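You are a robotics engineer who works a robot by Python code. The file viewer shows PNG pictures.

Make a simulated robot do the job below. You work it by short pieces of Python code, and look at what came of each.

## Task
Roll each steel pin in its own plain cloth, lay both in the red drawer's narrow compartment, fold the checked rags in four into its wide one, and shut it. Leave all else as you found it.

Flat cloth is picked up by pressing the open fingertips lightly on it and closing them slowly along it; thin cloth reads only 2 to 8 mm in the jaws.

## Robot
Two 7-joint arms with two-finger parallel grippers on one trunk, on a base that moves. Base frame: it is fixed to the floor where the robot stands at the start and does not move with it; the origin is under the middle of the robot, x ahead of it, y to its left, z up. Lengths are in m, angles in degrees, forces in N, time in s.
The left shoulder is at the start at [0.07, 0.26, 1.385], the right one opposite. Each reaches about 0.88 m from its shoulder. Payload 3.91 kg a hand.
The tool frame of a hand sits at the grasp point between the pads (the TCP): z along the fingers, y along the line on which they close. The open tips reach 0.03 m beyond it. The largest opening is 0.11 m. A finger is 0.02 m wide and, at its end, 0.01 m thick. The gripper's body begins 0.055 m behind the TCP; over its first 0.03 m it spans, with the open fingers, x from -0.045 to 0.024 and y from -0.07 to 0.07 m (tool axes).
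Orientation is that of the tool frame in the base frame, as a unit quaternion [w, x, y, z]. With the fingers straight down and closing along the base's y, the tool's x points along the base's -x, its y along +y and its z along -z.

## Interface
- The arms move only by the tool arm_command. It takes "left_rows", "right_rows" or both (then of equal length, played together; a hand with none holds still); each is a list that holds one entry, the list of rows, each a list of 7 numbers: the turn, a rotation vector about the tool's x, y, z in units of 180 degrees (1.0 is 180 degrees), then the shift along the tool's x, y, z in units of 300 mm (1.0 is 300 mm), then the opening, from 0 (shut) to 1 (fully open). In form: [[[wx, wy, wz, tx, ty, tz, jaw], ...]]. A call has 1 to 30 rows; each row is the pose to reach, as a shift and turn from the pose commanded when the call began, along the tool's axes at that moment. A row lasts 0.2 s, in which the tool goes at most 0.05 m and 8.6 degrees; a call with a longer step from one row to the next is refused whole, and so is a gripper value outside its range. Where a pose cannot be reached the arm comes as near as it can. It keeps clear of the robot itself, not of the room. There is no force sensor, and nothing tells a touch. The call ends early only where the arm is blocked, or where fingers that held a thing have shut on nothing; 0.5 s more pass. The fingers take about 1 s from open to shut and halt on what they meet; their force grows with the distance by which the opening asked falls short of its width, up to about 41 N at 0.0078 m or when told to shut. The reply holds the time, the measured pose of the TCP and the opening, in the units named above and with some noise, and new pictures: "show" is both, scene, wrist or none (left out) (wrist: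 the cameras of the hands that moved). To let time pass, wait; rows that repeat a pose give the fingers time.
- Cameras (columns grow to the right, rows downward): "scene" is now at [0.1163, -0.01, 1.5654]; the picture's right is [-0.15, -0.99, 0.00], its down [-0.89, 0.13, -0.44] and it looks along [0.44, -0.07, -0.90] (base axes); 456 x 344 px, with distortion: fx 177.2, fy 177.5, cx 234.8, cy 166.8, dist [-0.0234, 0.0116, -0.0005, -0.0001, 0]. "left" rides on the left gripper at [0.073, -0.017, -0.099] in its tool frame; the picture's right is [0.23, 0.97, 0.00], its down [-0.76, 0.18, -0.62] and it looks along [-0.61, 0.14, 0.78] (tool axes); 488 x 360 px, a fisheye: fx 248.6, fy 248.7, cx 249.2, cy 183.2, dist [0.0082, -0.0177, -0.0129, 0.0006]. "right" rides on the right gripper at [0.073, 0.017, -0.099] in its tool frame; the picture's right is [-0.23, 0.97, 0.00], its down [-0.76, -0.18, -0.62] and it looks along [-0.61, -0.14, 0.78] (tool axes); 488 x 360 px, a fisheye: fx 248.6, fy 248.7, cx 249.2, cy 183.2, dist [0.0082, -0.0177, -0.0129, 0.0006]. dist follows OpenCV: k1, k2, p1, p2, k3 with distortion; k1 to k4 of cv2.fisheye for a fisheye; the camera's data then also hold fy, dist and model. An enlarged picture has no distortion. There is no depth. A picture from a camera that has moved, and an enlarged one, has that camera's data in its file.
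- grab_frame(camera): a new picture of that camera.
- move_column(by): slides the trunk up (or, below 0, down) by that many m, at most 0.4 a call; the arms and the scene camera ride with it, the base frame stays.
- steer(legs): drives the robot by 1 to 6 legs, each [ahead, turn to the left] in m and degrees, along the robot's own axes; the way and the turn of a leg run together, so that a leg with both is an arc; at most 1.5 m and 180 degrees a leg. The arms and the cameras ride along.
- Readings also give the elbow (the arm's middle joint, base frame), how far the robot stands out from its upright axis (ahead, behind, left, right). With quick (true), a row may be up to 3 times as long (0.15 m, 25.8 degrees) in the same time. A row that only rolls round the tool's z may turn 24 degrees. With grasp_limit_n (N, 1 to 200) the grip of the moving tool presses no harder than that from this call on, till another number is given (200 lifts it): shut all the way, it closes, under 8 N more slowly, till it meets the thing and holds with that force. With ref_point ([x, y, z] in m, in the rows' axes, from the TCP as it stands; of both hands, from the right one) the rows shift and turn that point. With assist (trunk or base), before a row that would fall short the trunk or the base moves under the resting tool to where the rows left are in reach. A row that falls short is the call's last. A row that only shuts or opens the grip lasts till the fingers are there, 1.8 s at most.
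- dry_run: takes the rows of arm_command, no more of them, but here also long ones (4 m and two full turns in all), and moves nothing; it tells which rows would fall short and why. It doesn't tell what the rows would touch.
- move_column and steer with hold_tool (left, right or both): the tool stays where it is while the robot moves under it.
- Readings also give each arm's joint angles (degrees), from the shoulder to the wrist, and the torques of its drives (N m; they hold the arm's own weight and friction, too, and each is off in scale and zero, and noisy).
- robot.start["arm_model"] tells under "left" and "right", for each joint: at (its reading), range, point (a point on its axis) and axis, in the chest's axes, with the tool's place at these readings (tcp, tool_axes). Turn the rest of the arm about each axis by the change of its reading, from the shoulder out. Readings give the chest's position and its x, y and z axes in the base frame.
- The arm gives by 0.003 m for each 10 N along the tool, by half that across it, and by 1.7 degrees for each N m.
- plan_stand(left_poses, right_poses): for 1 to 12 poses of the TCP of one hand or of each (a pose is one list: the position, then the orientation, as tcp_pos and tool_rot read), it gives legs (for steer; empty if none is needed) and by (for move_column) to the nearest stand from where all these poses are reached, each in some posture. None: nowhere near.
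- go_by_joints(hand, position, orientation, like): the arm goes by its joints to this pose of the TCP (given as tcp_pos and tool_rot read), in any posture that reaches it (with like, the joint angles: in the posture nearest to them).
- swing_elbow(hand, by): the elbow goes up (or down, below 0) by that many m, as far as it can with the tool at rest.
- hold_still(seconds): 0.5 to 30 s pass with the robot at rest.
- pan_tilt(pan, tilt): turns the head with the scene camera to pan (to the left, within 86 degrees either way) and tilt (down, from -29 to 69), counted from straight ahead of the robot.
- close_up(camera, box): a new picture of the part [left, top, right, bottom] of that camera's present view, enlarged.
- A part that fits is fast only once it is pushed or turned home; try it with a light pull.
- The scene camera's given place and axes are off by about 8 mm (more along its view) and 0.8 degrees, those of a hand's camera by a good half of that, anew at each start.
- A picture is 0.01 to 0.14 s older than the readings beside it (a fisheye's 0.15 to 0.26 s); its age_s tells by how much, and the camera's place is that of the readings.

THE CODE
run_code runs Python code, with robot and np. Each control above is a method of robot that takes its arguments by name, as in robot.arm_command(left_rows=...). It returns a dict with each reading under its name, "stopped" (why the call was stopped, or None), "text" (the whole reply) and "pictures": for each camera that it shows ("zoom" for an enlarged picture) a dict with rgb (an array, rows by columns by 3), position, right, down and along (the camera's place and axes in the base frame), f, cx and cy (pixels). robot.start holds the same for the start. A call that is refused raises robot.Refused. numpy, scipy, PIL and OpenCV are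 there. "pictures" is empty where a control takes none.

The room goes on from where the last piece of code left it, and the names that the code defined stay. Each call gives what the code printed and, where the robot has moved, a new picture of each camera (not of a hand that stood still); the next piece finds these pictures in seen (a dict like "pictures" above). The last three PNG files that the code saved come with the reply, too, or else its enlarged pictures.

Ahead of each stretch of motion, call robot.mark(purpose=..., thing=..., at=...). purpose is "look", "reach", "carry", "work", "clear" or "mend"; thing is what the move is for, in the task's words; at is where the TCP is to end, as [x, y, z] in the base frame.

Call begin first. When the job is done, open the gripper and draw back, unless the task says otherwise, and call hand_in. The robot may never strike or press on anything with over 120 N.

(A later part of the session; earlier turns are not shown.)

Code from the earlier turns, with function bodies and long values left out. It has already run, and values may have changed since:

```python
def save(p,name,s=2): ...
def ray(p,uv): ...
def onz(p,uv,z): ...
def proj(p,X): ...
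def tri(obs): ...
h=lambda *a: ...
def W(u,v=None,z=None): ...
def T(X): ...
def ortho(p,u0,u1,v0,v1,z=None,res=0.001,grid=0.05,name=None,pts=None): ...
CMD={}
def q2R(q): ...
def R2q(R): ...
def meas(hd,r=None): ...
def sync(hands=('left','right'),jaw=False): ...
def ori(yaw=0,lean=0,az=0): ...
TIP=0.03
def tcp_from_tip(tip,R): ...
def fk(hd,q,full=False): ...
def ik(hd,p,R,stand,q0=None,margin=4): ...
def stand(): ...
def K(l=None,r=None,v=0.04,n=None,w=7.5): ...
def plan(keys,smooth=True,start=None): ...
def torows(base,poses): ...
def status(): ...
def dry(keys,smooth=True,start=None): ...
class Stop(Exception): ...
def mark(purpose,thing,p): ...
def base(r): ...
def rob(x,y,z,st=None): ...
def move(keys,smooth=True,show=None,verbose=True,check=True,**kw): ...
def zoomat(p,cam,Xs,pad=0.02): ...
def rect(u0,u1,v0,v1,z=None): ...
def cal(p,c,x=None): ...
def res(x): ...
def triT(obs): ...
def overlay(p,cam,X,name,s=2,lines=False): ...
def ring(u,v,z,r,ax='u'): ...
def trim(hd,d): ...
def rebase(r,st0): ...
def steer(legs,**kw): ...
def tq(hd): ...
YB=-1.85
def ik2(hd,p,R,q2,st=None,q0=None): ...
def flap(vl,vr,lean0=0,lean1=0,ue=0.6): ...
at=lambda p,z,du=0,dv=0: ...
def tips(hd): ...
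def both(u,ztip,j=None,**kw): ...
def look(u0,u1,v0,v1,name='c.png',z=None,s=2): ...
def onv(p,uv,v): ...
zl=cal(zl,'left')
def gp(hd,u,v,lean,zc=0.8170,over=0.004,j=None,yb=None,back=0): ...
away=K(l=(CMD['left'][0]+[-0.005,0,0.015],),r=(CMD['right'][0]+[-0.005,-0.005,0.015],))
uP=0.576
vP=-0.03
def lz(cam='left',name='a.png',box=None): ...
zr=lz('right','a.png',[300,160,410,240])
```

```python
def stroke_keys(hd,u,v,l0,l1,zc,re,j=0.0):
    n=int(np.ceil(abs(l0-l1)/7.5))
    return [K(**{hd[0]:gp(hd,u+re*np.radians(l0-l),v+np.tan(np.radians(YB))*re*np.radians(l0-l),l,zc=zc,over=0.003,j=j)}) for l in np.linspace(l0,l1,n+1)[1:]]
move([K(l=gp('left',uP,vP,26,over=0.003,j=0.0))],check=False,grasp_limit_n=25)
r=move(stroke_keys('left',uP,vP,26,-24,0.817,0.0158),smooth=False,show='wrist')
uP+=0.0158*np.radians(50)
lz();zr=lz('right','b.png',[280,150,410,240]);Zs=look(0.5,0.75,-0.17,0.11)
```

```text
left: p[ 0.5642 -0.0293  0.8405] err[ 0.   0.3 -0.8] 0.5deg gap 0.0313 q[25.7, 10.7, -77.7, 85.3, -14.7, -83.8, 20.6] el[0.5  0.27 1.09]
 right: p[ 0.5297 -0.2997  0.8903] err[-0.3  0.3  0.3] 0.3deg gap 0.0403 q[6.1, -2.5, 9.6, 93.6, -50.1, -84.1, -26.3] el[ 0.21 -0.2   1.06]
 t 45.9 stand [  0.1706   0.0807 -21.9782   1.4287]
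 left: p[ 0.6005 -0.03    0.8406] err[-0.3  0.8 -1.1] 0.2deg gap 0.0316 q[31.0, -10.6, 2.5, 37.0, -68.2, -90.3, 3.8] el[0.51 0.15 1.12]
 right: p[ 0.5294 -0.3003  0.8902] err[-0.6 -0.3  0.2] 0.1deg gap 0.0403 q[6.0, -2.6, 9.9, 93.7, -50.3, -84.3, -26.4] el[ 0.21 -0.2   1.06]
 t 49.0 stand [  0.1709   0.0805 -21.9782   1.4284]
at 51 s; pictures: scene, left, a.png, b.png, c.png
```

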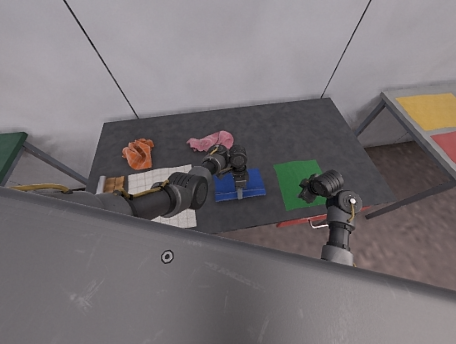

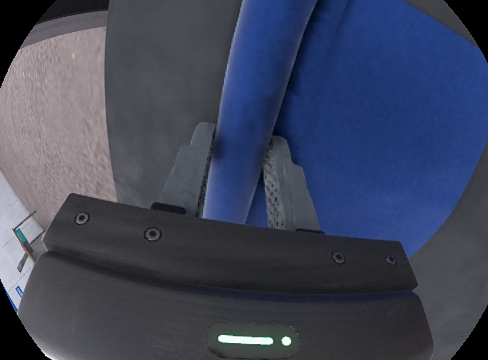

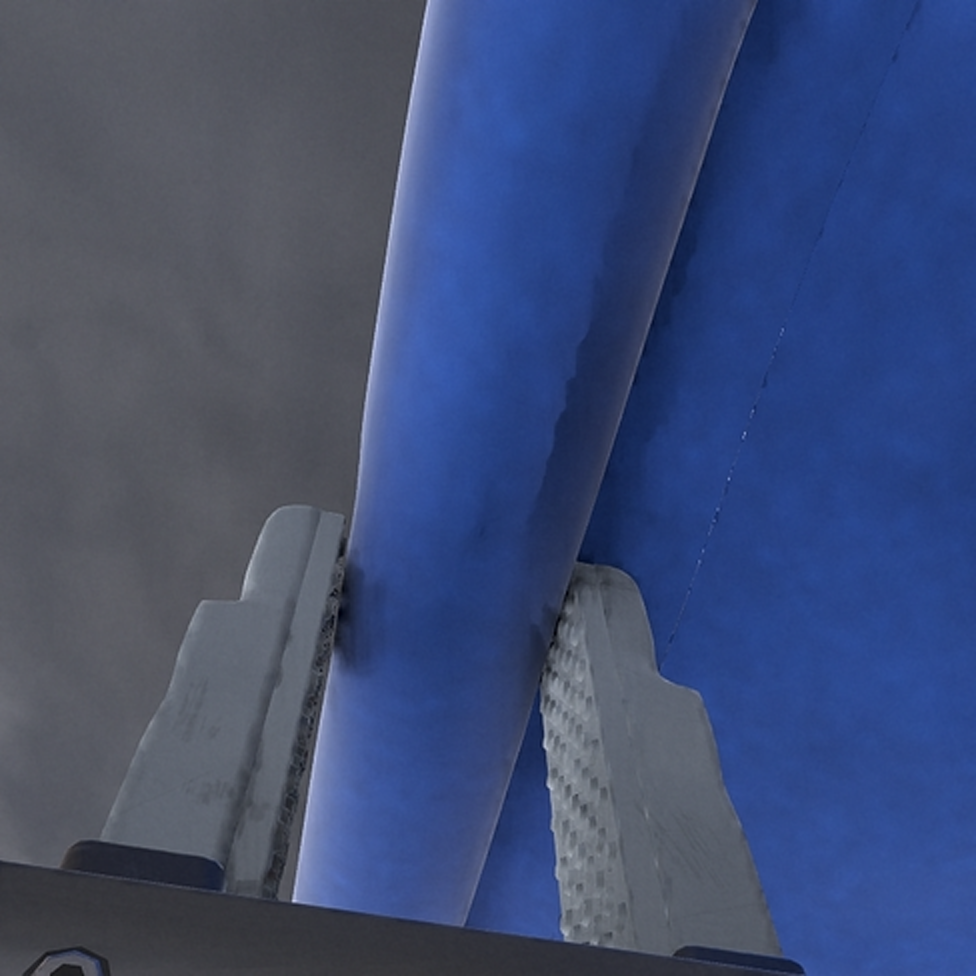

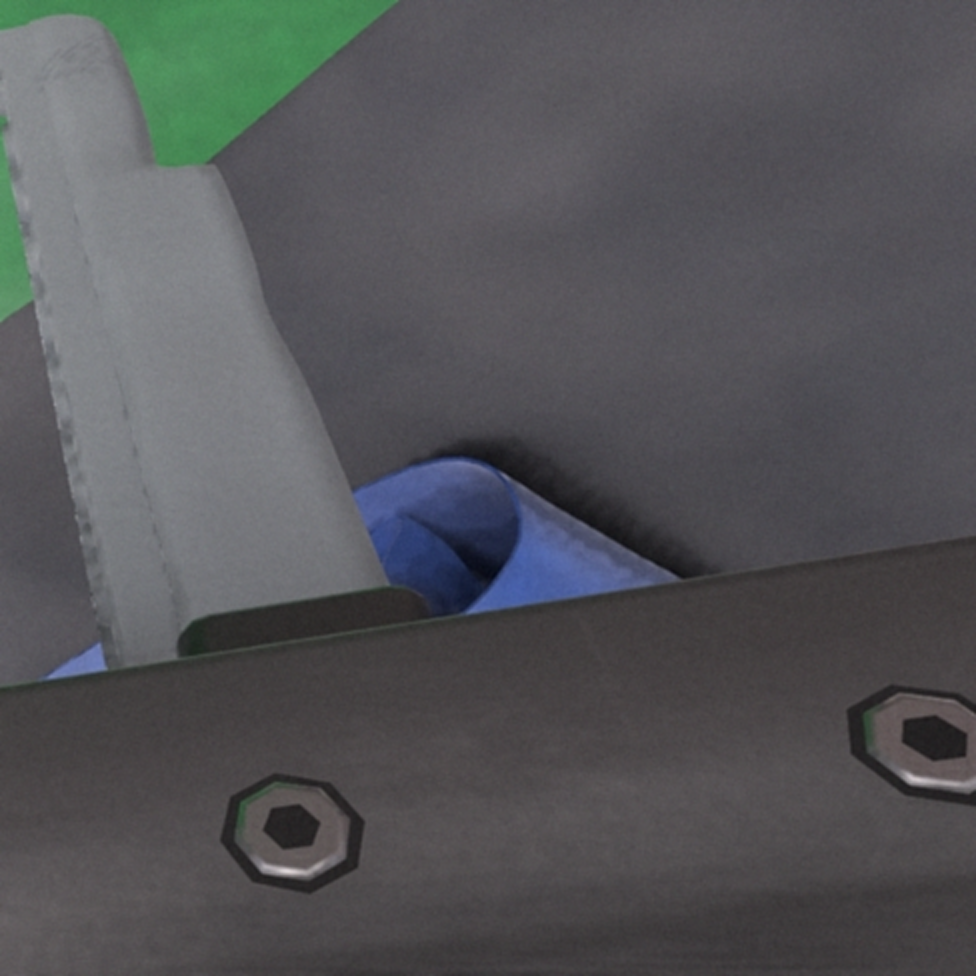

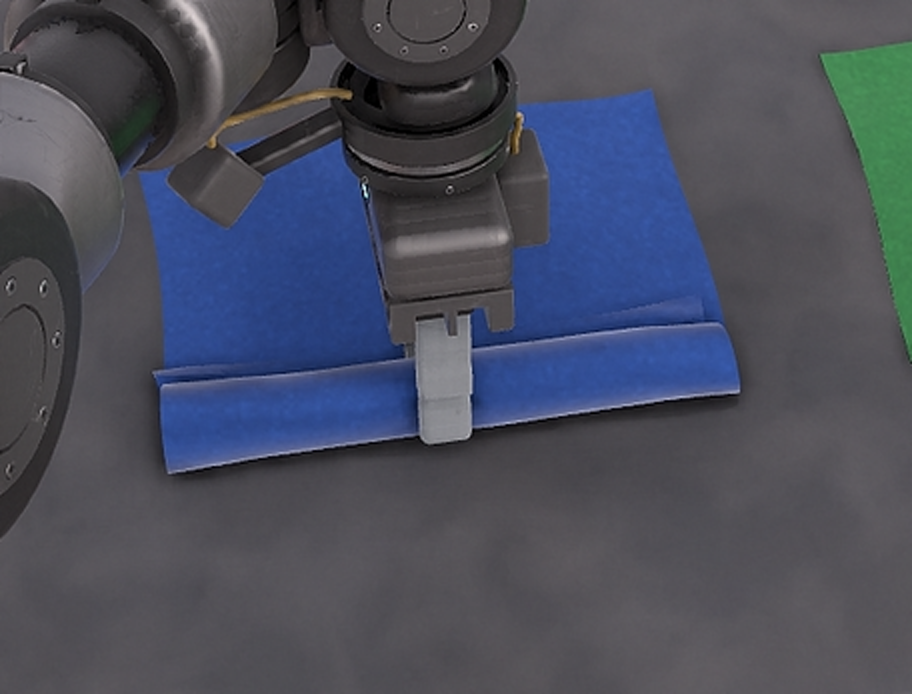

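```python
def regrip_keys(hd,u,v,l0,l1,zc,jo,first=True):
    n=int(np.ceil(abs(l0-l1)/7.5));ls=np.linspace(l0,l1,n+1)
    ks=[K(**{hd[0]:gp(hd,u,v,l0,zc=zc+0.001,over=0.003,j=jo)})]
    return ks+[K(**{hd[0]:gp(hd,u,v,l,zc=zc+0.001,over=0.003,j=jo)}) for l in ls[1:]]
vP-=0.0005
move(regrip_keys('left',uP,vP,-24,26,0.8175,0.042)+[K(l=gp('left',uP,vP,26,zc=0.818,over=0.003,j=0.042))],smooth=False)
move([K(l=gp('left',uP,vP,26,zc=0.818,over=0.003,j=0.0))],check=False)
r=move(stroke_keys('left',uP,vP,26,-24,0.8185,0.016),smooth=False,show='wrist')
uP+=0.016*np.radians(50)
lz();zr=lz('right','b.png',[280,150,410,240]);Zs=look(0.5,0.75,-0.17,0.11)
```

```text
left: p[ 0.5786 -0.0295  0.8414] err[ 0.7  0.6 -0.9] 0.5deg gap 0.0422 q[28.5, 10.4, -76.0, 83.2, -30.4, -81.6, 34.2] el[0.52 0.26 1.1 ]
 right: p[ 0.5292 -0.3002  0.8905] err[-0.8 -0.2  0.5] 0.3deg gap 0.0403 q[6.0, -2.5, 9.8, 93.7, -50.2, -84.2, -26.4] el[ 0.21 -0.2   1.06]
 t 52.8 stand [  0.1705   0.0807 -21.9782   1.4286]
 left: p[ 0.5777 -0.0297  0.8411] err[-0.2  0.4 -1.2] 0.5deg gap 0.0313 q[28.4, 10.1, -75.7, 82.9, -30.8, -81.9, 33.8] el[0.52 0.26 1.1 ]
 right: p[ 0.5291 -0.3     0.8905] err[-0.9 -0.   0.5] 0.3deg gap 0.0403 q[6.1, -2.6, 9.9, 93.7, -50.3, -84.2, -26.4] el[ 0.21 -0.2   1.06]
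 t 53.8 stand [  0.1703   0.0809 -21.9782   1.4285]
 left: p[ 0.6146 -0.031   0.8415] err[-0.1  0.3 -1.7] 0.5deg gap 0.0313 q[33.9, -9.6, 0.0, 32.7, -64.7, -87.2, 1.5] el[0.53 0.15 1.14]
 right: p[ 0.5298 -0.3002  0.8901] err[-0.2 -0.2  0.1] 0.2deg gap 0.0403 q[6.0, -2.4, 9.6, 93.6, -50.1, -84.0, -26.3] el[ 0.21 -0.2   1.06]
 t 56.2 stand [  0.1715   0.0807 -21.9668   1.4291]
at 59 s; pictures: scene, left, a.png, b.png, c.png
```

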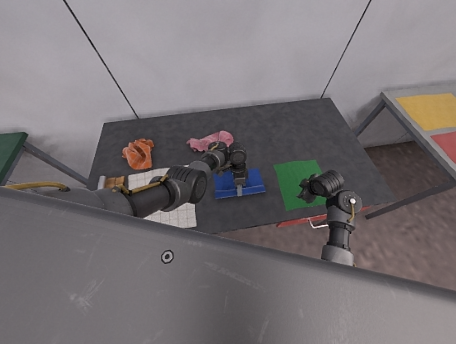

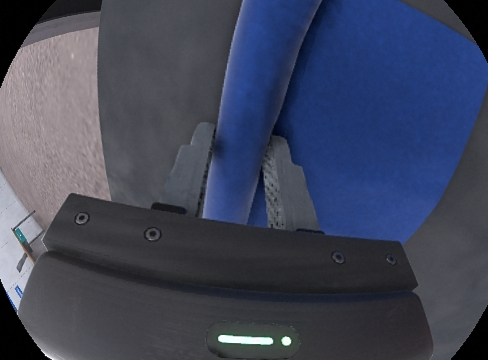

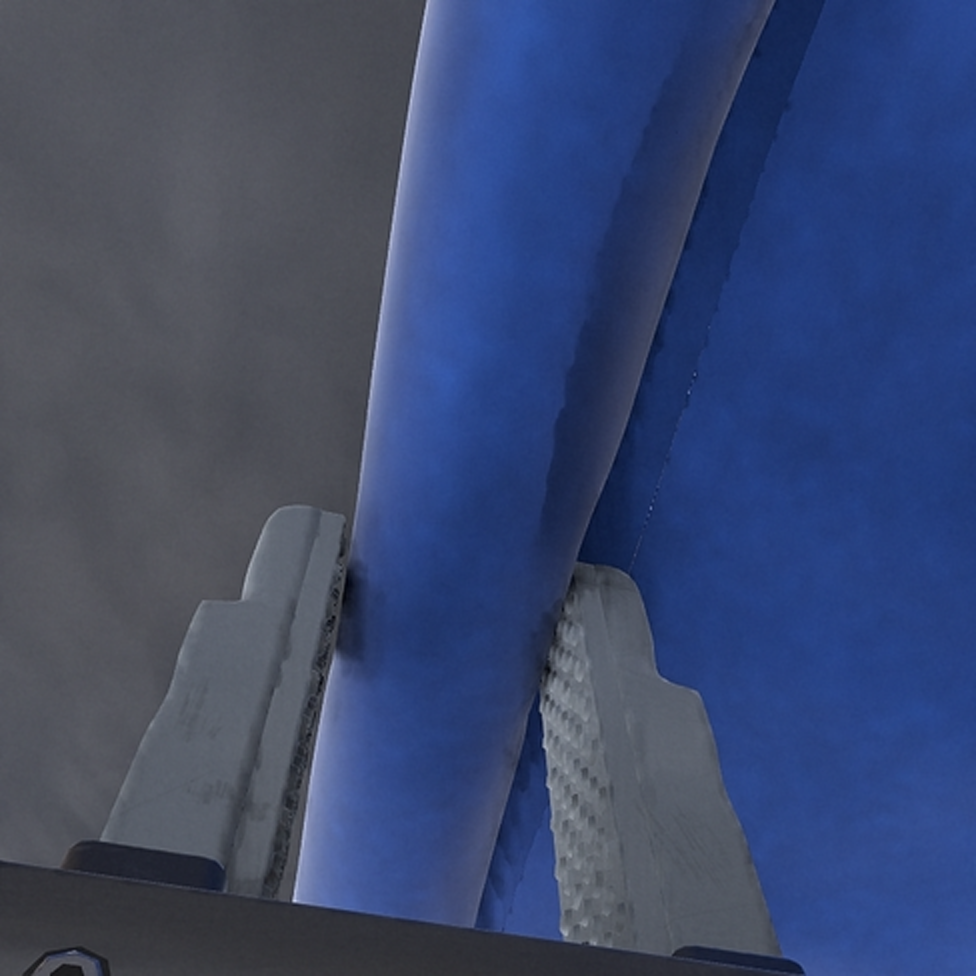

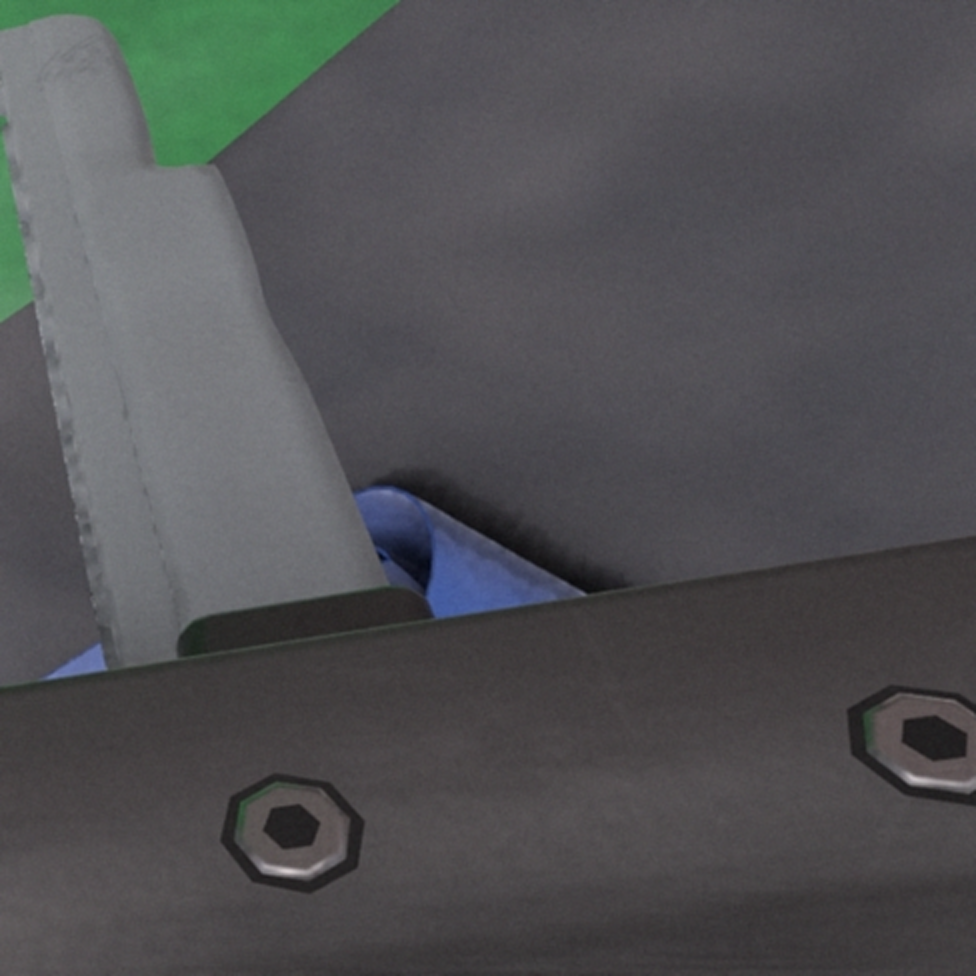

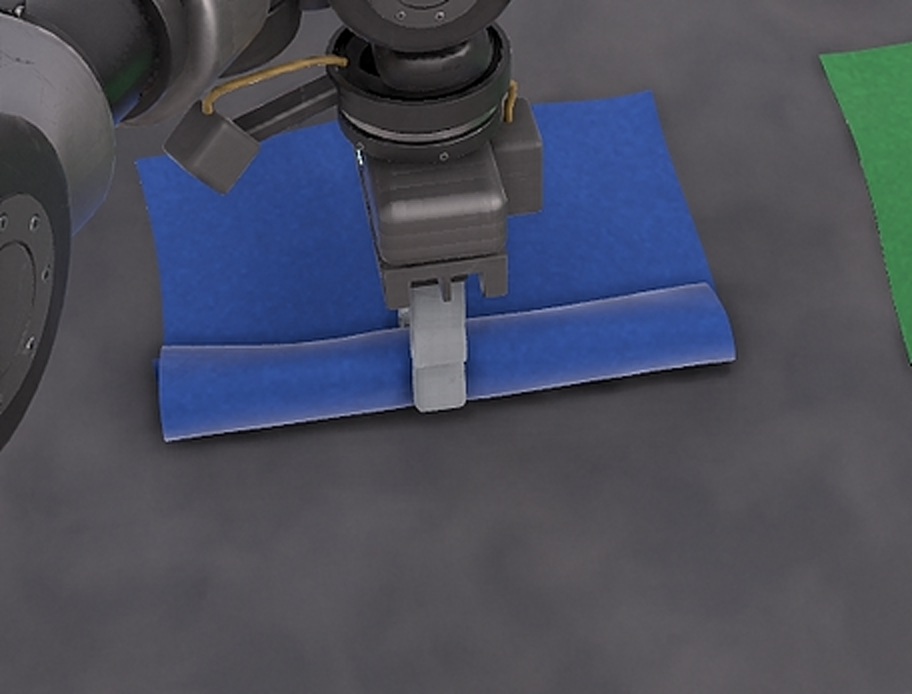

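```python
def pp(u_c,v,dz=0,j=None,lean=25,yb=None):
    yb=YB if yb is None else yb
    R=ori(yb,lean,yb);return (tcp_from_tip((u_c-0.024,v,0.807+dz),R),R,j)
ks=[K(l=gp('left',uP,vP,-24,zc=0.8195,over=0.003,j=0.044)),K(l=gp('left',uP,vP,-15,zc=0.8195,over=0.003,back=0.03)),K(l=pp(uP-0.022,vP,0.036,0.085)),K(l=pp(uP-0.016,vP,0.0),v=0.015)]
dry(ks+[K(l=pp(0.75,vP-0.005))])
move(ks)
r=move([K(l=pp(uP+0.03,vP-0.001),v=0.008)],smooth=False,show='wrist')
lz(box=[100,40,400,240]);Zs=look(0.5,0.78,-0.17,0.11)
```

```text
dry 25 : every row is in reach
 left: p[ 0.5511 -0.0297  0.8326] err[ 0.   0.4 -1.6] 0.4deg gap 0.0853 q[31.5, 7.7, -81.1, 80.9, -47.8, -79.8, 145.9] el[0.53 0.24 1.11]
 right: p[ 0.5292 -0.3     0.8906] err[-0.8  0.   0.6] 0.3deg gap 0.0403 q[6.1, -2.6, 9.8, 93.7, -50.3, -84.2, -26.4] el[ 0.21 -0.2   1.06]
 t 69.5 stand [  0.1706   0.0809 -21.9782   1.4287]
 left: p[ 0.5973 -0.0302  0.8326] err[ 0.2  0.9 -1.6] 0.3deg gap 0.0853 q[35.3, 8.8, -80.8, 77.0, -46.0, -73.9, 142.3] el[0.55 0.24 1.12]
 right: p[ 0.5291 -0.3     0.8904] err[-0.9 -0.   0.4] 0.3deg gap 0.0403 q[6.0, -2.5, 9.8, 93.7, -50.3, -84.2, -26.3] el[ 0.21 -0.2   1.06]
 t 71.1 stand [  0.1704   0.0806 -21.9782   1.4287]
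at 71 s; pictures: scene, left, a.png, c.png
```

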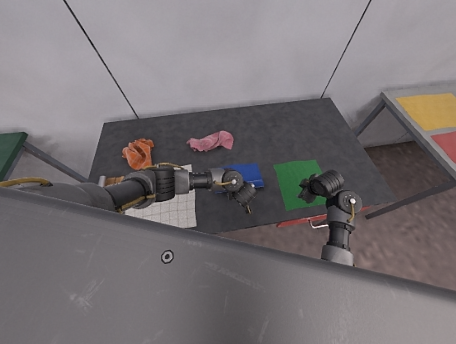

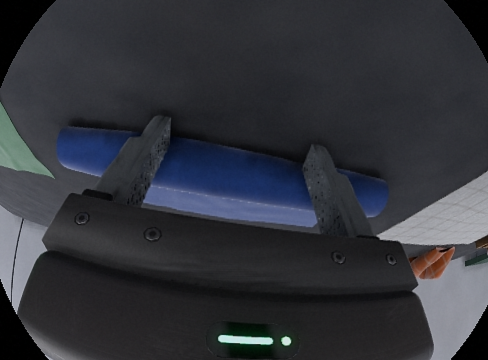

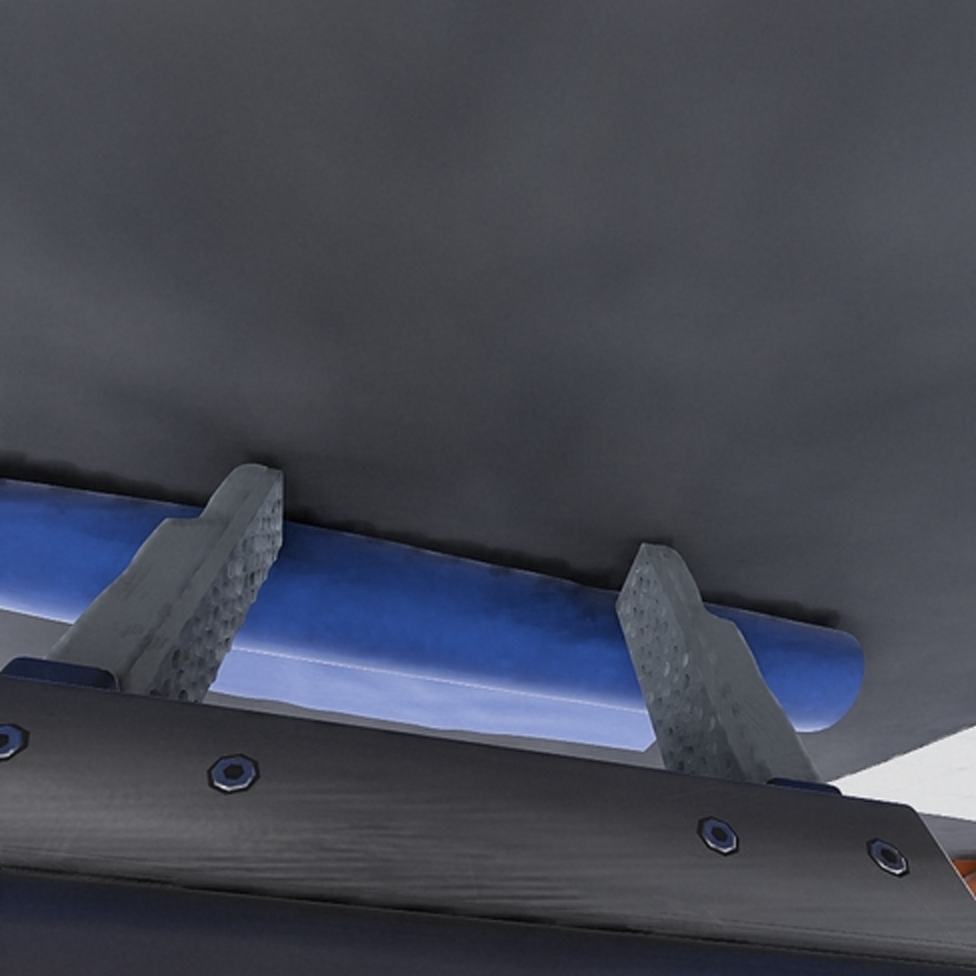

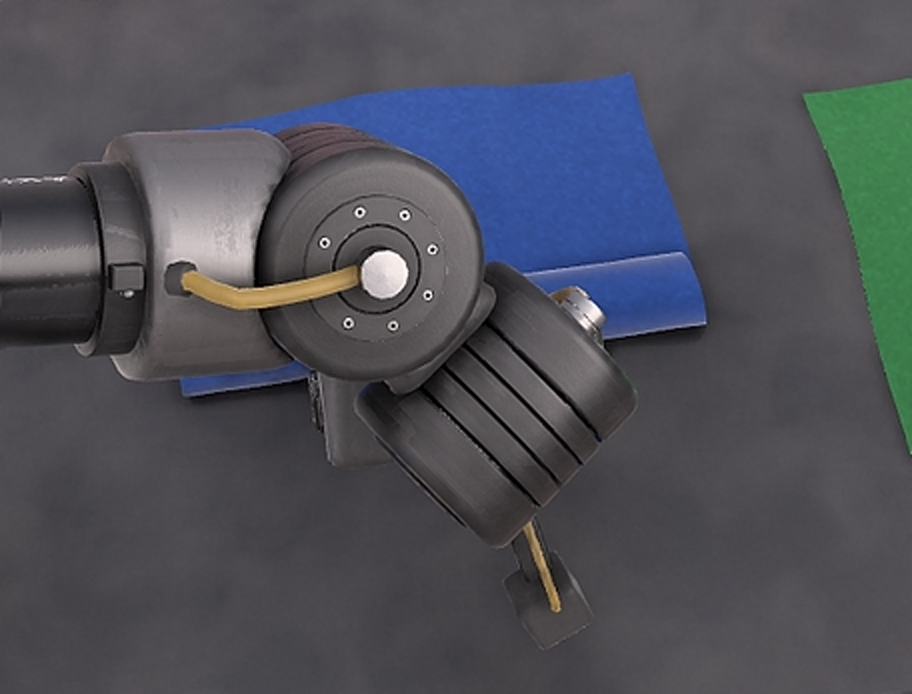

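```python
print(T(onz(Zs,[h(631,73),h(803,94)],0.8015)))
def axis_from_sil(p,uvs,side,zc=0.8175,R=0.0165):
    """points on the roll's near (side=-1) or far (+1) outline -> axis points (roll along v)"""
    o=T(p['position']);out=[]
    for d in T(ray(p,uvs)):
        t=(zc-o[2])/d[2];X=o+d*t;ca=abs(d[2])/np.hypot(d[0],d[2]);out.append([X[0]-side*R/ca,X[1]])
    return np.array(out)
print(axis_from_sil(Zs,[h(183,397),h(300,378),h(610,337),h(705,325)],-1),axis_from_sil(Zs,[h(560,267),h(680,252)],1))
def roll_keys(hd,uc,v,lam=45,zc=0.8175,R=0.0165,press=0.0015,s0=0.004,s3=0.028,yb=None,j=0.085,step=0.006,maxadv=1):
    yb=YB if yb is None else yb
    Rt=ori(yb,lam,yb);la=np.radians(lam);d=np.array([np.sin(la),-np.cos(la)]);e=np.array([np.cos(la),np.sin(la)])
    L1=0.02-s0;L2=R*np.pi/2;tot=min(L1+L2+s3,maxadv)
    def pose(a,pr):
        if a<=L1: phi=-la;off=e*(0.01-s0-a)
        elif a<=L1+L2: phi=-la+(a-L1)/R;off=-0.01*e
        else: phi=np.pi/2-la;off=-0.01*e-d*(a-L1-L2)
        c=np.array([a*(R-0.0005)/R,zc])+(R-pr)*np.array([np.sin(phi),np.cos(phi)])-off
        yy=np.radians(yb)
        return (tcp_from_tip((uc+c[0]*np.cos(yy),v+c[0]*np.sin(yy),c[1]),Rt),Rt,j)
    n=int(np.ceil(tot/step));k=lambda p,**kw:K(**{hd[0]:p},**kw)
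    return k(pose(0,-0.008)),[k(pose(a,press)) for a in np.linspace(0,tot,n+1)],pose(tot,-0.012),tot*(R-0.0005)/R
trim('left',(0,0.0006,-0.0012))
uP=0.634;vP=-0.032
pre,ks,off,adv=roll_keys('left',uP,vP);print(adv,[k['left'][0].round(4) for k in ks])
pre2,ks2,off2,adv2=roll_keys('left',uP+adv,vP)
dry([K(l=pp(uP-0.008,vP,0.008,lean=30)),pre]+ks+[K(l=off),pre2]+ks2)
```

```text
[[ 0.7546 -0.1584  0.8015]
 [ 0.728  -0.2401  0.8015]]
[[ 0.6325  0.083 ]
 [ 0.6324  0.0302]
 [ 0.6278 -0.1115]
 [ 0.6261 -0.1556]] [[ 0.6302 -0.0968]
 [ 0.6281 -0.1536]]
0.06779940789538501 [array([ 0.598 , -0.0308,  0.8451]), array([ 0.6077, -0.0312,  0.8492]), array([ 0.6175, -0.0315,  0.8533]), array([ 0.6272, -0.0318,  0.8573]), array([ 0.6374, -0.0321,  0.8599]), array([ 0.6483, -0.0325,  0.8608]), array([ 0.6591, -0.0328,  0.8598]), array([ 0.6692, -0.0331,  0.8571]), array([ 0.679 , -0.0335,  0.8531]), array([ 0.6887, -0.0338,  0.849 ]), array([ 0.6985, -0.0341,  0.8448]), array([ 0.7083, -0.0344,  0.8407]), array([ 0.718 , -0.0347,  0.8366])]
dry 32 : every row is in reach
at 71 s; pictures: scene
```

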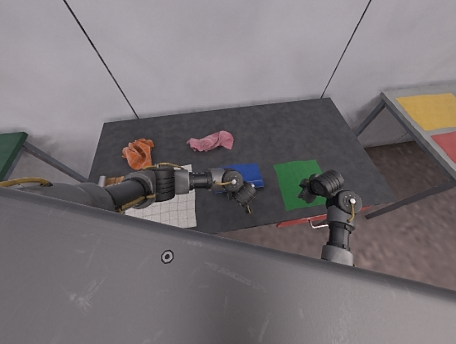

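```python
uP=0.633
pre,ks,off,adv=roll_keys('left',uP,vP)
move([K(l=pp(uP-0.006,vP,0.008,lean=30)),pre]+ks[:6],show='wrist')
print(tq('left'))
lz(box=[100,40,400,240]);Zs=look(0.55,0.8,-0.17,0.11)
def corner(Z,u,v,col,rad=0.05,dirn=(1,-1)):
    im=ortho(Z,u-rad,u+rad,v-rad,v+rad,res=0.0005,grid=0).astype(int)
    m={'b':(im[...,2]-im[...,0]>45),'g':(im[...,1]-im[...,0]>30)}[col]
    ii,jj=np.nonzero(m);U=u+rad-ii*0.0005;V=v+rad-jj*0.0005;k=np.argmax(U*dirn[0]+V*dirn[1]);return round(U[k],4),round(V[k],4)
print(corner(Zs,0.755,-0.158,'b'))
```

```text
left: p[ 0.6478 -0.0324  0.8609] err[0.5 0.1 0.1] 0.5deg gap 0.0853 q[45.7, 7.5, -102.5, 77.2, -31.6, -82.3, 147.8] el[0.59 0.21 1.16]
 right: p[ 0.5293 -0.3     0.8904] err[-0.7 -0.   0.4] 0.3deg gap 0.0403 q[6.0, -2.5, 9.8, 93.7, -50.3, -84.2, -26.3] el[ 0.21 -0.2   1.06]
 t 73.5 stand [  0.1707   0.0807 -21.9782   1.4286]
[15.97 -3.25  6.14  3.54  0.36 -0.74 -0.08]
(np.float64(0.7555), np.float64(-0.158))
at 74 s; pictures: scene, left, a.png, c.png
```

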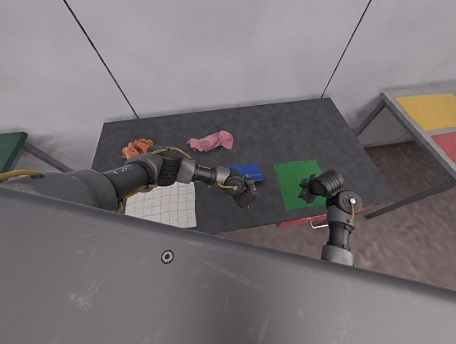

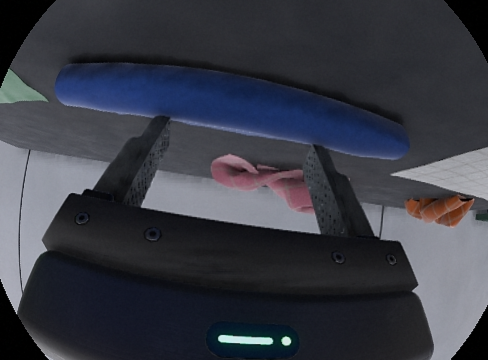

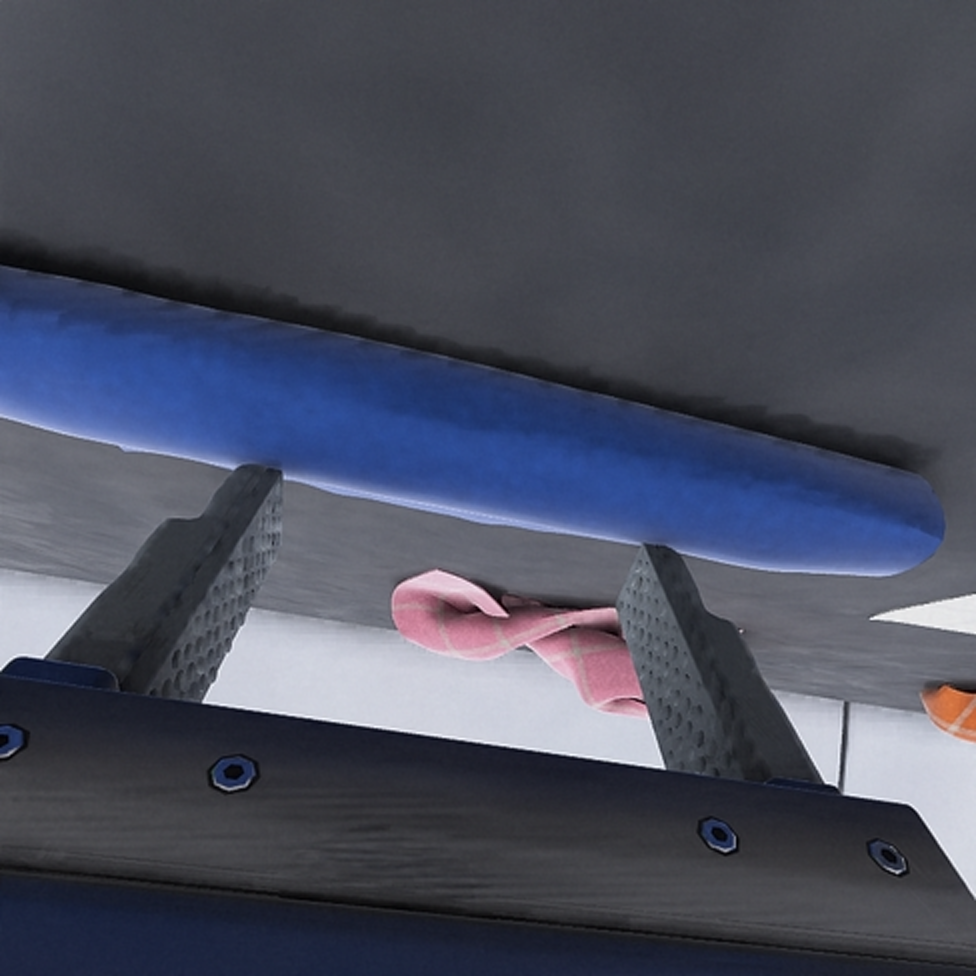

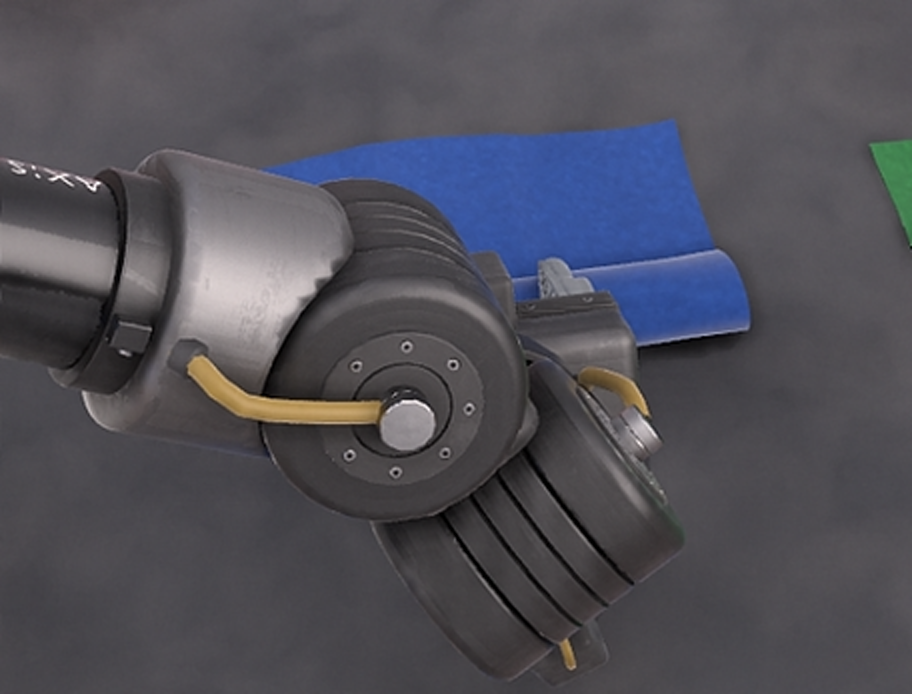

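```python
move(ks[6:],show='wrist');print(tq('left'))
pre2,ks2,off2,adv2=roll_keys('left',uP+adv,vP-0.002)
o=off[0];p2=pre2['left'][0]
r=move([K(l=off),K(l=((p2[0]+0.025,p2[1],0.872),)),K(l=(p2+[0,0,0.004],))],show='wrist')
lz(box=[100,40,400,240]);Zs=look(0.6,0.8,-0.17,0.11);print(corner(Zs,0.755,-0.158,'b'))
```

```text
left: p[ 0.7171 -0.034   0.8362] err[ 0.1  0.8 -0.4] 0.4deg gap 0.0853 q[49.7, 5.4, -108.2, 62.9, -24.5, -67.7, 143.9] el[0.6  0.2  1.18]
 right: p[ 0.5293 -0.3     0.8904] err[-0.7 -0.   0.4] 0.3deg gap 0.0403 q[6.0, -2.5, 9.8, 93.7, -50.3, -84.2, -26.3] el[ 0.21 -0.2   1.06]
 t 75.7 stand [  0.1708   0.0806 -21.9782   1.4287]
[18.87 -2.08  4.97  2.53  0.55 -0.75 -0.01]
 left: p[ 0.6572 -0.0324  0.8597] err[-0.8  0.2  3.9] 0.6deg gap 0.0853 q[46.7, 7.4, -103.8, 75.7, -30.0, -80.6, 147.5] el[0.59 0.21 1.16]
 right: p[ 0.5283 -0.2997  0.8911] err[-1.7  0.3  1.1] 0.3deg gap 0.0403 q[6.0, -2.5, 9.7, 93.7, -50.2, -84.1, -26.3] el[ 0.21 -0.2   1.06]
 t 77.1 stand [  0.1688   0.0813 -21.9725   1.4288]
(np.float64(0.7555), np.float64(-0.1585))
at 77 s; pictures: scene, left, a.png, c.png
```

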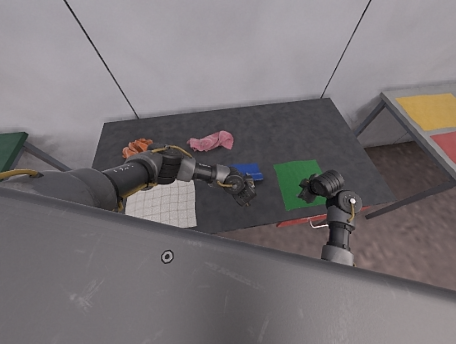

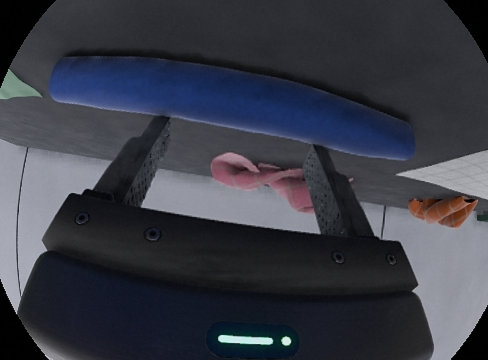

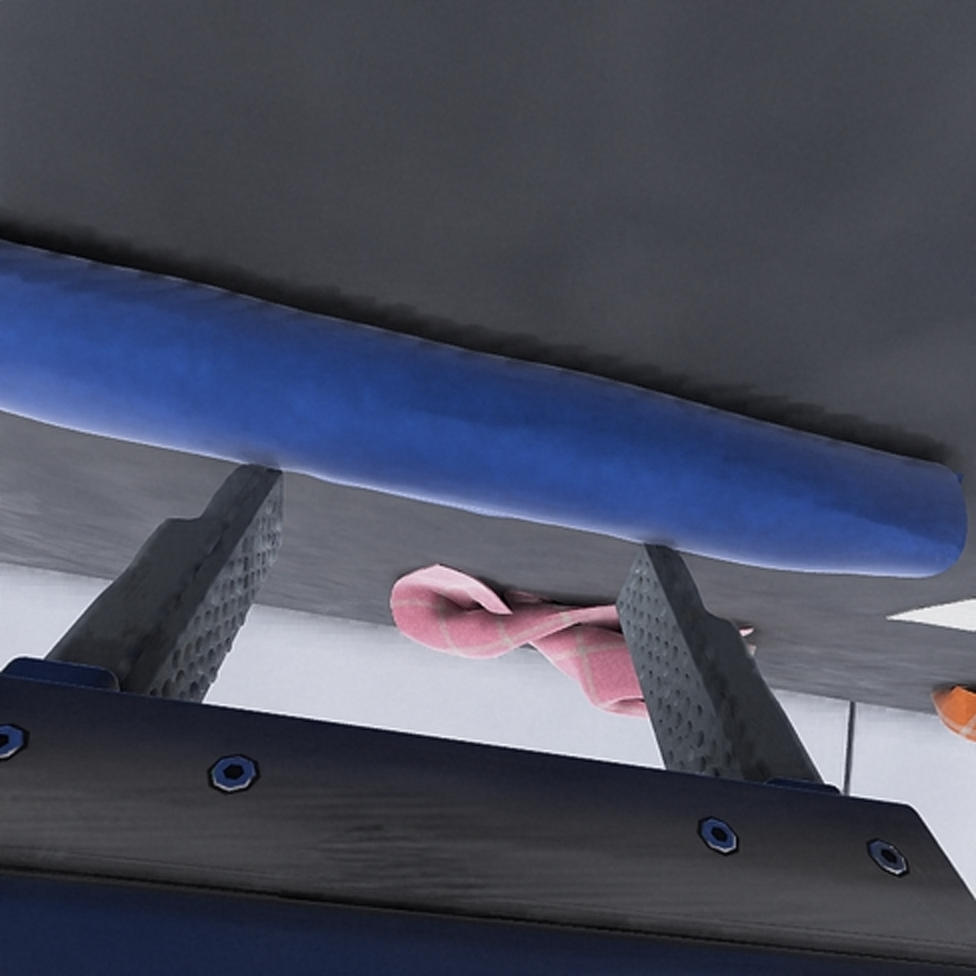

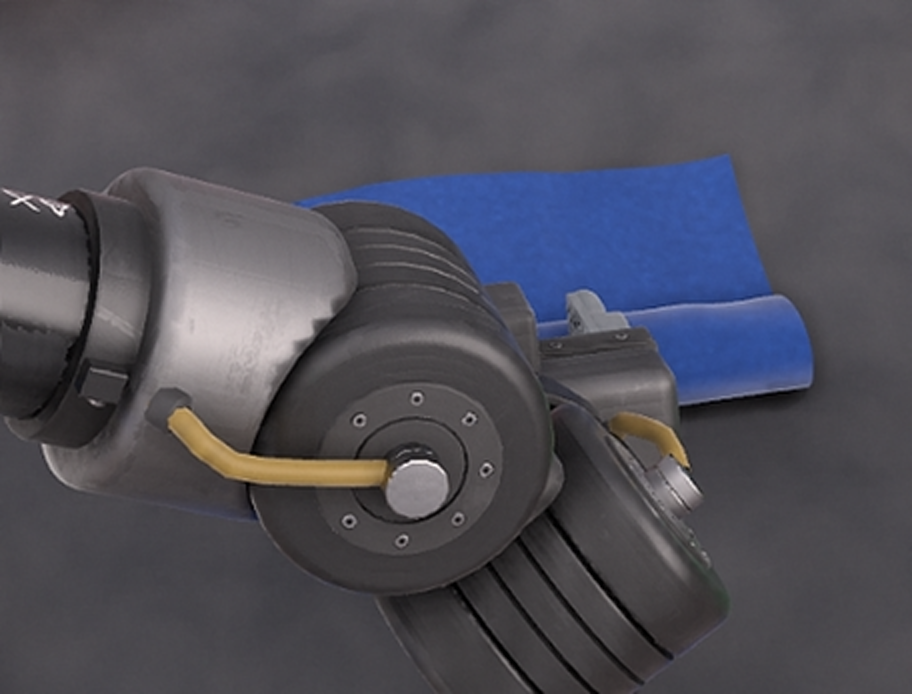

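```python
print(axis_from_sil(Zs,[h(682,405),h(812,387)],-1),axis_from_sil(Zs,[h(640,311),h(775,295)],1))
zl=lz(name=None,box=[100,40,400,240])
def tang(p,uvs):
    o=T(p['position']);return o,[(round(np.degrees(np.arctan2(d[2],d[0])),2)) for d in T(ray(p,uvs))]
o,a=tang(zl,[h(200,286),h(450,345),h(700,405),h(200,457),h(450,506),h(700,553)]);print(o,a)
for i in range(3):
    m=np.radians((a[i]+a[i+3])/2);hw=np.radians(abs(a[i]-a[i+3])/2)
    for R in (0.0165,0.018): D=R/np.sin(hw);print(R,o[0]+D*np.cos(m),o[2]+D*np.sin(m))
print(tips('left'));print(tq('left'))
```

```text
[[ 0.6653 -0.1137]
 [ 0.6642 -0.1609]] [[ 0.668  -0.1073]
 [ 0.666  -0.157 ]]
[ 0.5338 -0.0427  0.879 ] [np.float64(-32.06), np.float64(-31.86), np.float64(-31.56), np.float64(-18.65), np.float64(-18.57), np.float64(-18.68)]
0.0165 0.6615029210047981 0.8184751970840285
0.018 0.6731125300375644 0.812973719270645
0.0165 0.6627995883908894 0.8182462909013792
0.018 0.6745270762769368 0.8127240034350276
0.0165 0.6669916164096619 0.8165419343156888
0.018 0.6791001977519613 0.8108647053415471
[array([ 0.6845, -0.0758,  0.8458]), array([ 0.6843, -0.0858,  0.8458]), array([0.6867, 0.0095, 0.8457]), array([0.687 , 0.0195, 0.8457]), array([ 0.6705, -0.0755,  0.8316]), array([ 0.6702, -0.0855,  0.8316]), array([0.6727, 0.0098, 0.8315]), array([0.6729, 0.0198, 0.8315])]
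[12.31 -2.2   3.56  3.45  0.12  0.75 -0.2 ]
at 77 s; pictures: 157_zoom.png
```

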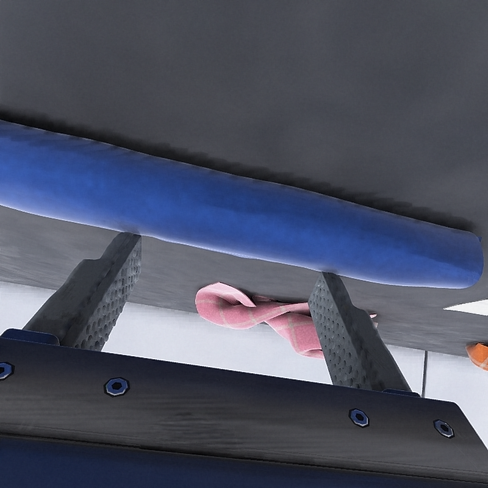

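```python
def roll2(hd,uc,v,a0=None,adv=1,lam=45,zc=0.8175,R=0.0155,re=0.0158,press=0.003,s0=0.004,s3=0.026,yb=None,j=0.085,step=0.006):
    yb=YB if yb is None else yb
    Rt=ori(yb,lam,yb);la=np.radians(lam);d=np.array([np.sin(la),-np.cos(la)]);e=np.array([np.cos(la),np.sin(la)])
    L1=0.02-s0;L2=re*np.pi/2;a0=0 if a0 is None else L1+re*np.radians(a0+lam);tot=min(L1+L2+s3,a0+adv)
    def pose(a,pr):
        if a<=L1: phi=-la;off=e*(0.01-s0-a)
        elif a<=L1+L2: phi=-la+(a-L1)/re;off=-0.01*e
        else: phi=np.pi/2-la;off=-0.01*e-d*(a-L1-L2)
        c=np.array([a-a0,zc])+(R-pr)*np.array([np.sin(phi),np.cos(phi)])-off
        yy=np.radians(yb)
        return (tcp_from_tip((uc+c[0]*np.cos(yy),v+c[0]*np.sin(yy),c[1]),Rt),Rt,j)
    n=int(np.ceil((tot-a0)/step));k=lambda p,**kw:K(**{hd[0]:p},**kw)
    return k(pose(a0,-0.008)),[k(pose(a,press)) for a in np.linspace(a0,tot,n+1)],pose(tot,-0.01),tot-a0
pre,ks,off,adv=roll2('left',0.668,-0.033,a0=12,press=0.0035);print(adv,ks[0]['left'][0])
move(ks,show='wrist');print(tq('left'))
lz(box=[100,0,400,240]);Zs=look(0.62,0.82,-0.17,0.11);print(corner(Zs,0.755,-0.158,'b'))
```

```text
0.03510014671989843 [ 0.6564 -0.0326  0.8575]
 left: p[ 0.7175 -0.0343  0.8392] err[1.7 0.3 3.3] 0.6deg gap 0.0853 q[50.4, 5.1, -109.0, 63.0, -26.0, -67.7, 146.3] el[0.6  0.19 1.18]
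 right: p[ 0.5289 -0.2998  0.8906] err[-1.1  0.2  0.6] 0.3deg gap 0.0403 q[6.0, -2.4, 9.6, 93.6, -50.2, -84.1, -26.3] el[ 0.21 -0.2   1.06]
 t 78.9 stand [  0.1701   0.0811 -21.9782   1.429 ]
[12.95 -2.21  2.63  2.83 -0.16  0.87 -0.17]
(np.float64(0.7555), np.float64(-0.1575))
at 79 s; pictures: scene, left, a.png, c.png
```

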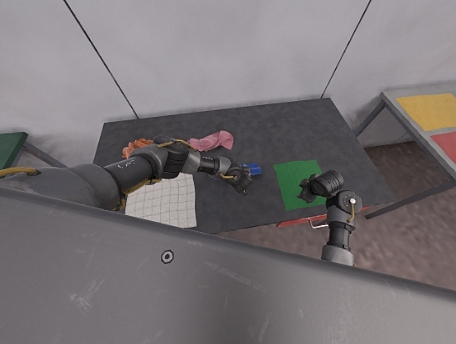

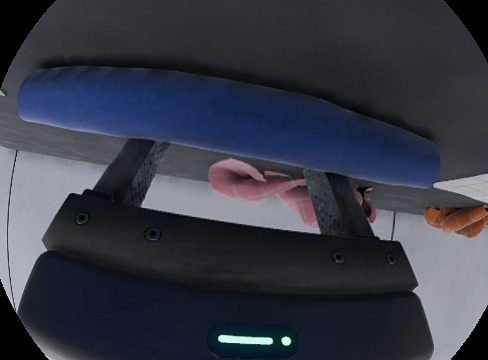

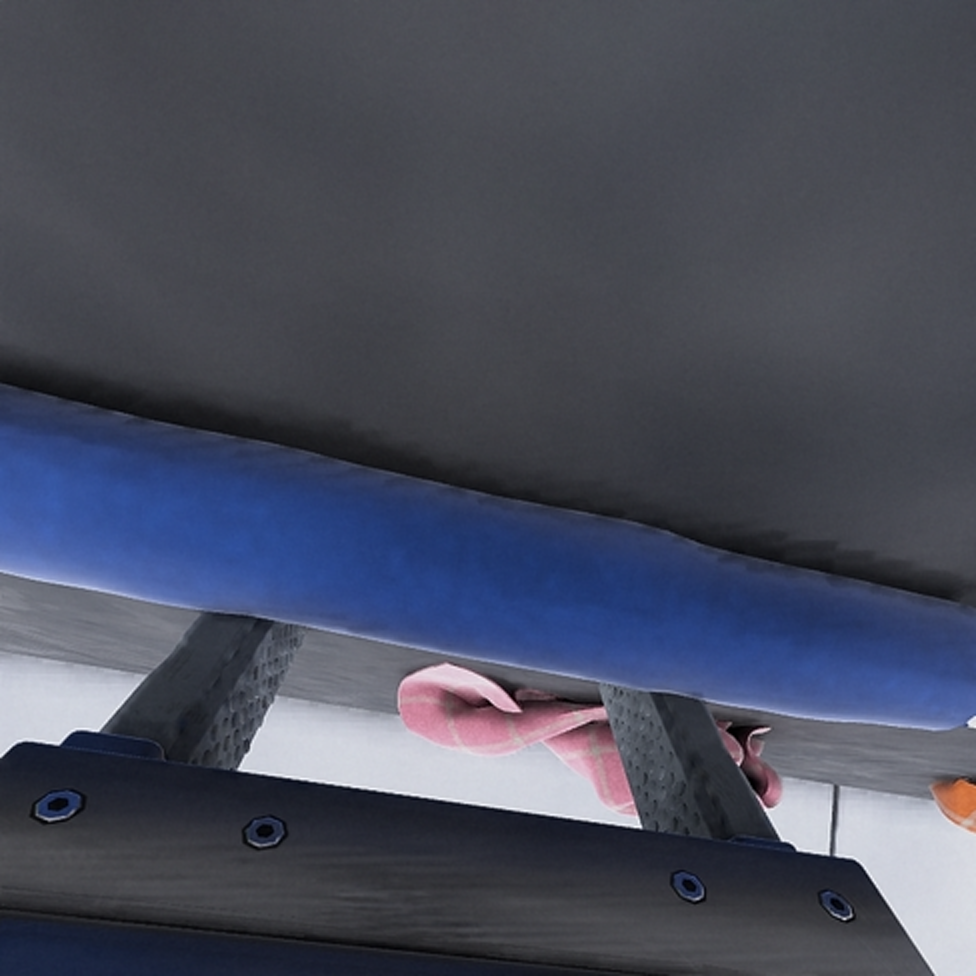

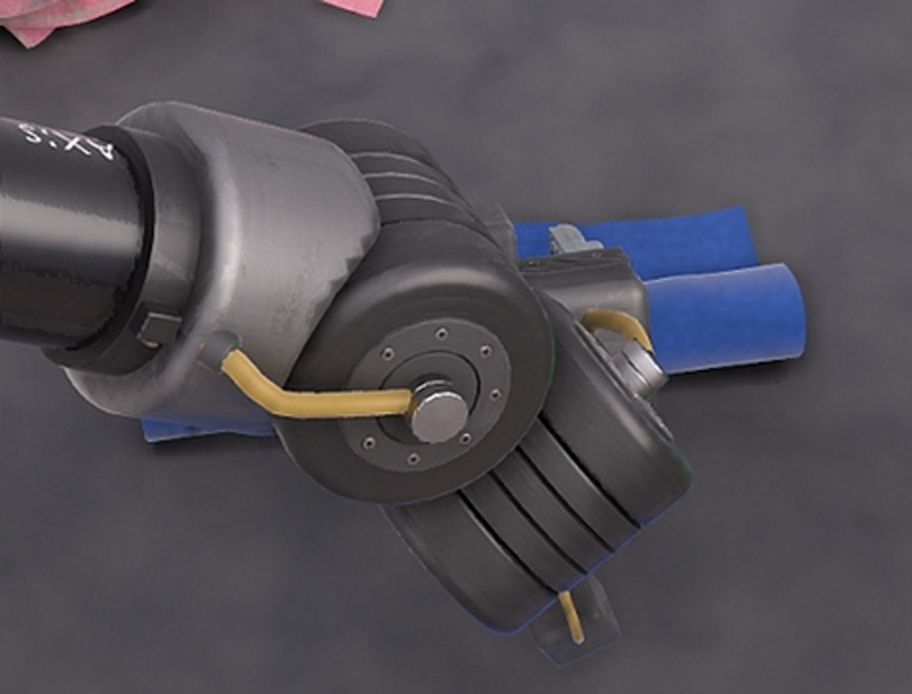

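```python
print(axis_from_sil(Zs,[h(146,442),h(260,435),h(670,373),h(803,357)],-1,R=0.0175),axis_from_sil(Zs,[h(650,280),h(785,264)],1,R=0.0175))
uP=0.705
pre,ks,off2,adv=roll2('left',uP,-0.034,adv=0.052,press=0.002,zc=0.818)
p2=pre['left'][0]
move([K(l=(off[0]+[0.002,0,0.003],)),K(l=((0.70,-0.034,0.870),),n=2),K(l=((0.675,-0.033,0.866),)),pre]+ks,show='wrist');print(tq('left'))
lz(box=[100,0,400,240]);Zs=look(0.62,0.82,-0.17,0.11)
```

```text
[[ 0.7056  0.0775]
 [ 0.7014  0.0374]
 [ 0.7006 -0.1115]
 [ 0.6987 -0.1604]] [[ 0.7    -0.1128]
 [ 0.6982 -0.1635]]
 left: p[ 0.7609 -0.0352  0.8477] err[ 0.6  0.5 -0.2] 0.5deg gap 0.0853 q[51.7, 5.9, -106.1, 58.4, -23.3, -62.5, 139.5] el[0.61 0.19 1.19]
 right: p[ 0.5296 -0.3     0.8904] err[-0.4 -0.   0.4] 0.3deg gap 0.0403 q[6.0, -2.5, 9.7, 93.6, -50.2, -84.1, -26.3] el[ 0.21 -0.2   1.06]
 t 82.3 stand [  0.171    0.0806 -21.9782   1.429 ]
[20.43 -2.27  4.59  1.76  0.79 -0.54 -0.08]
at 82 s; pictures: scene, left, a.png, c.png
```

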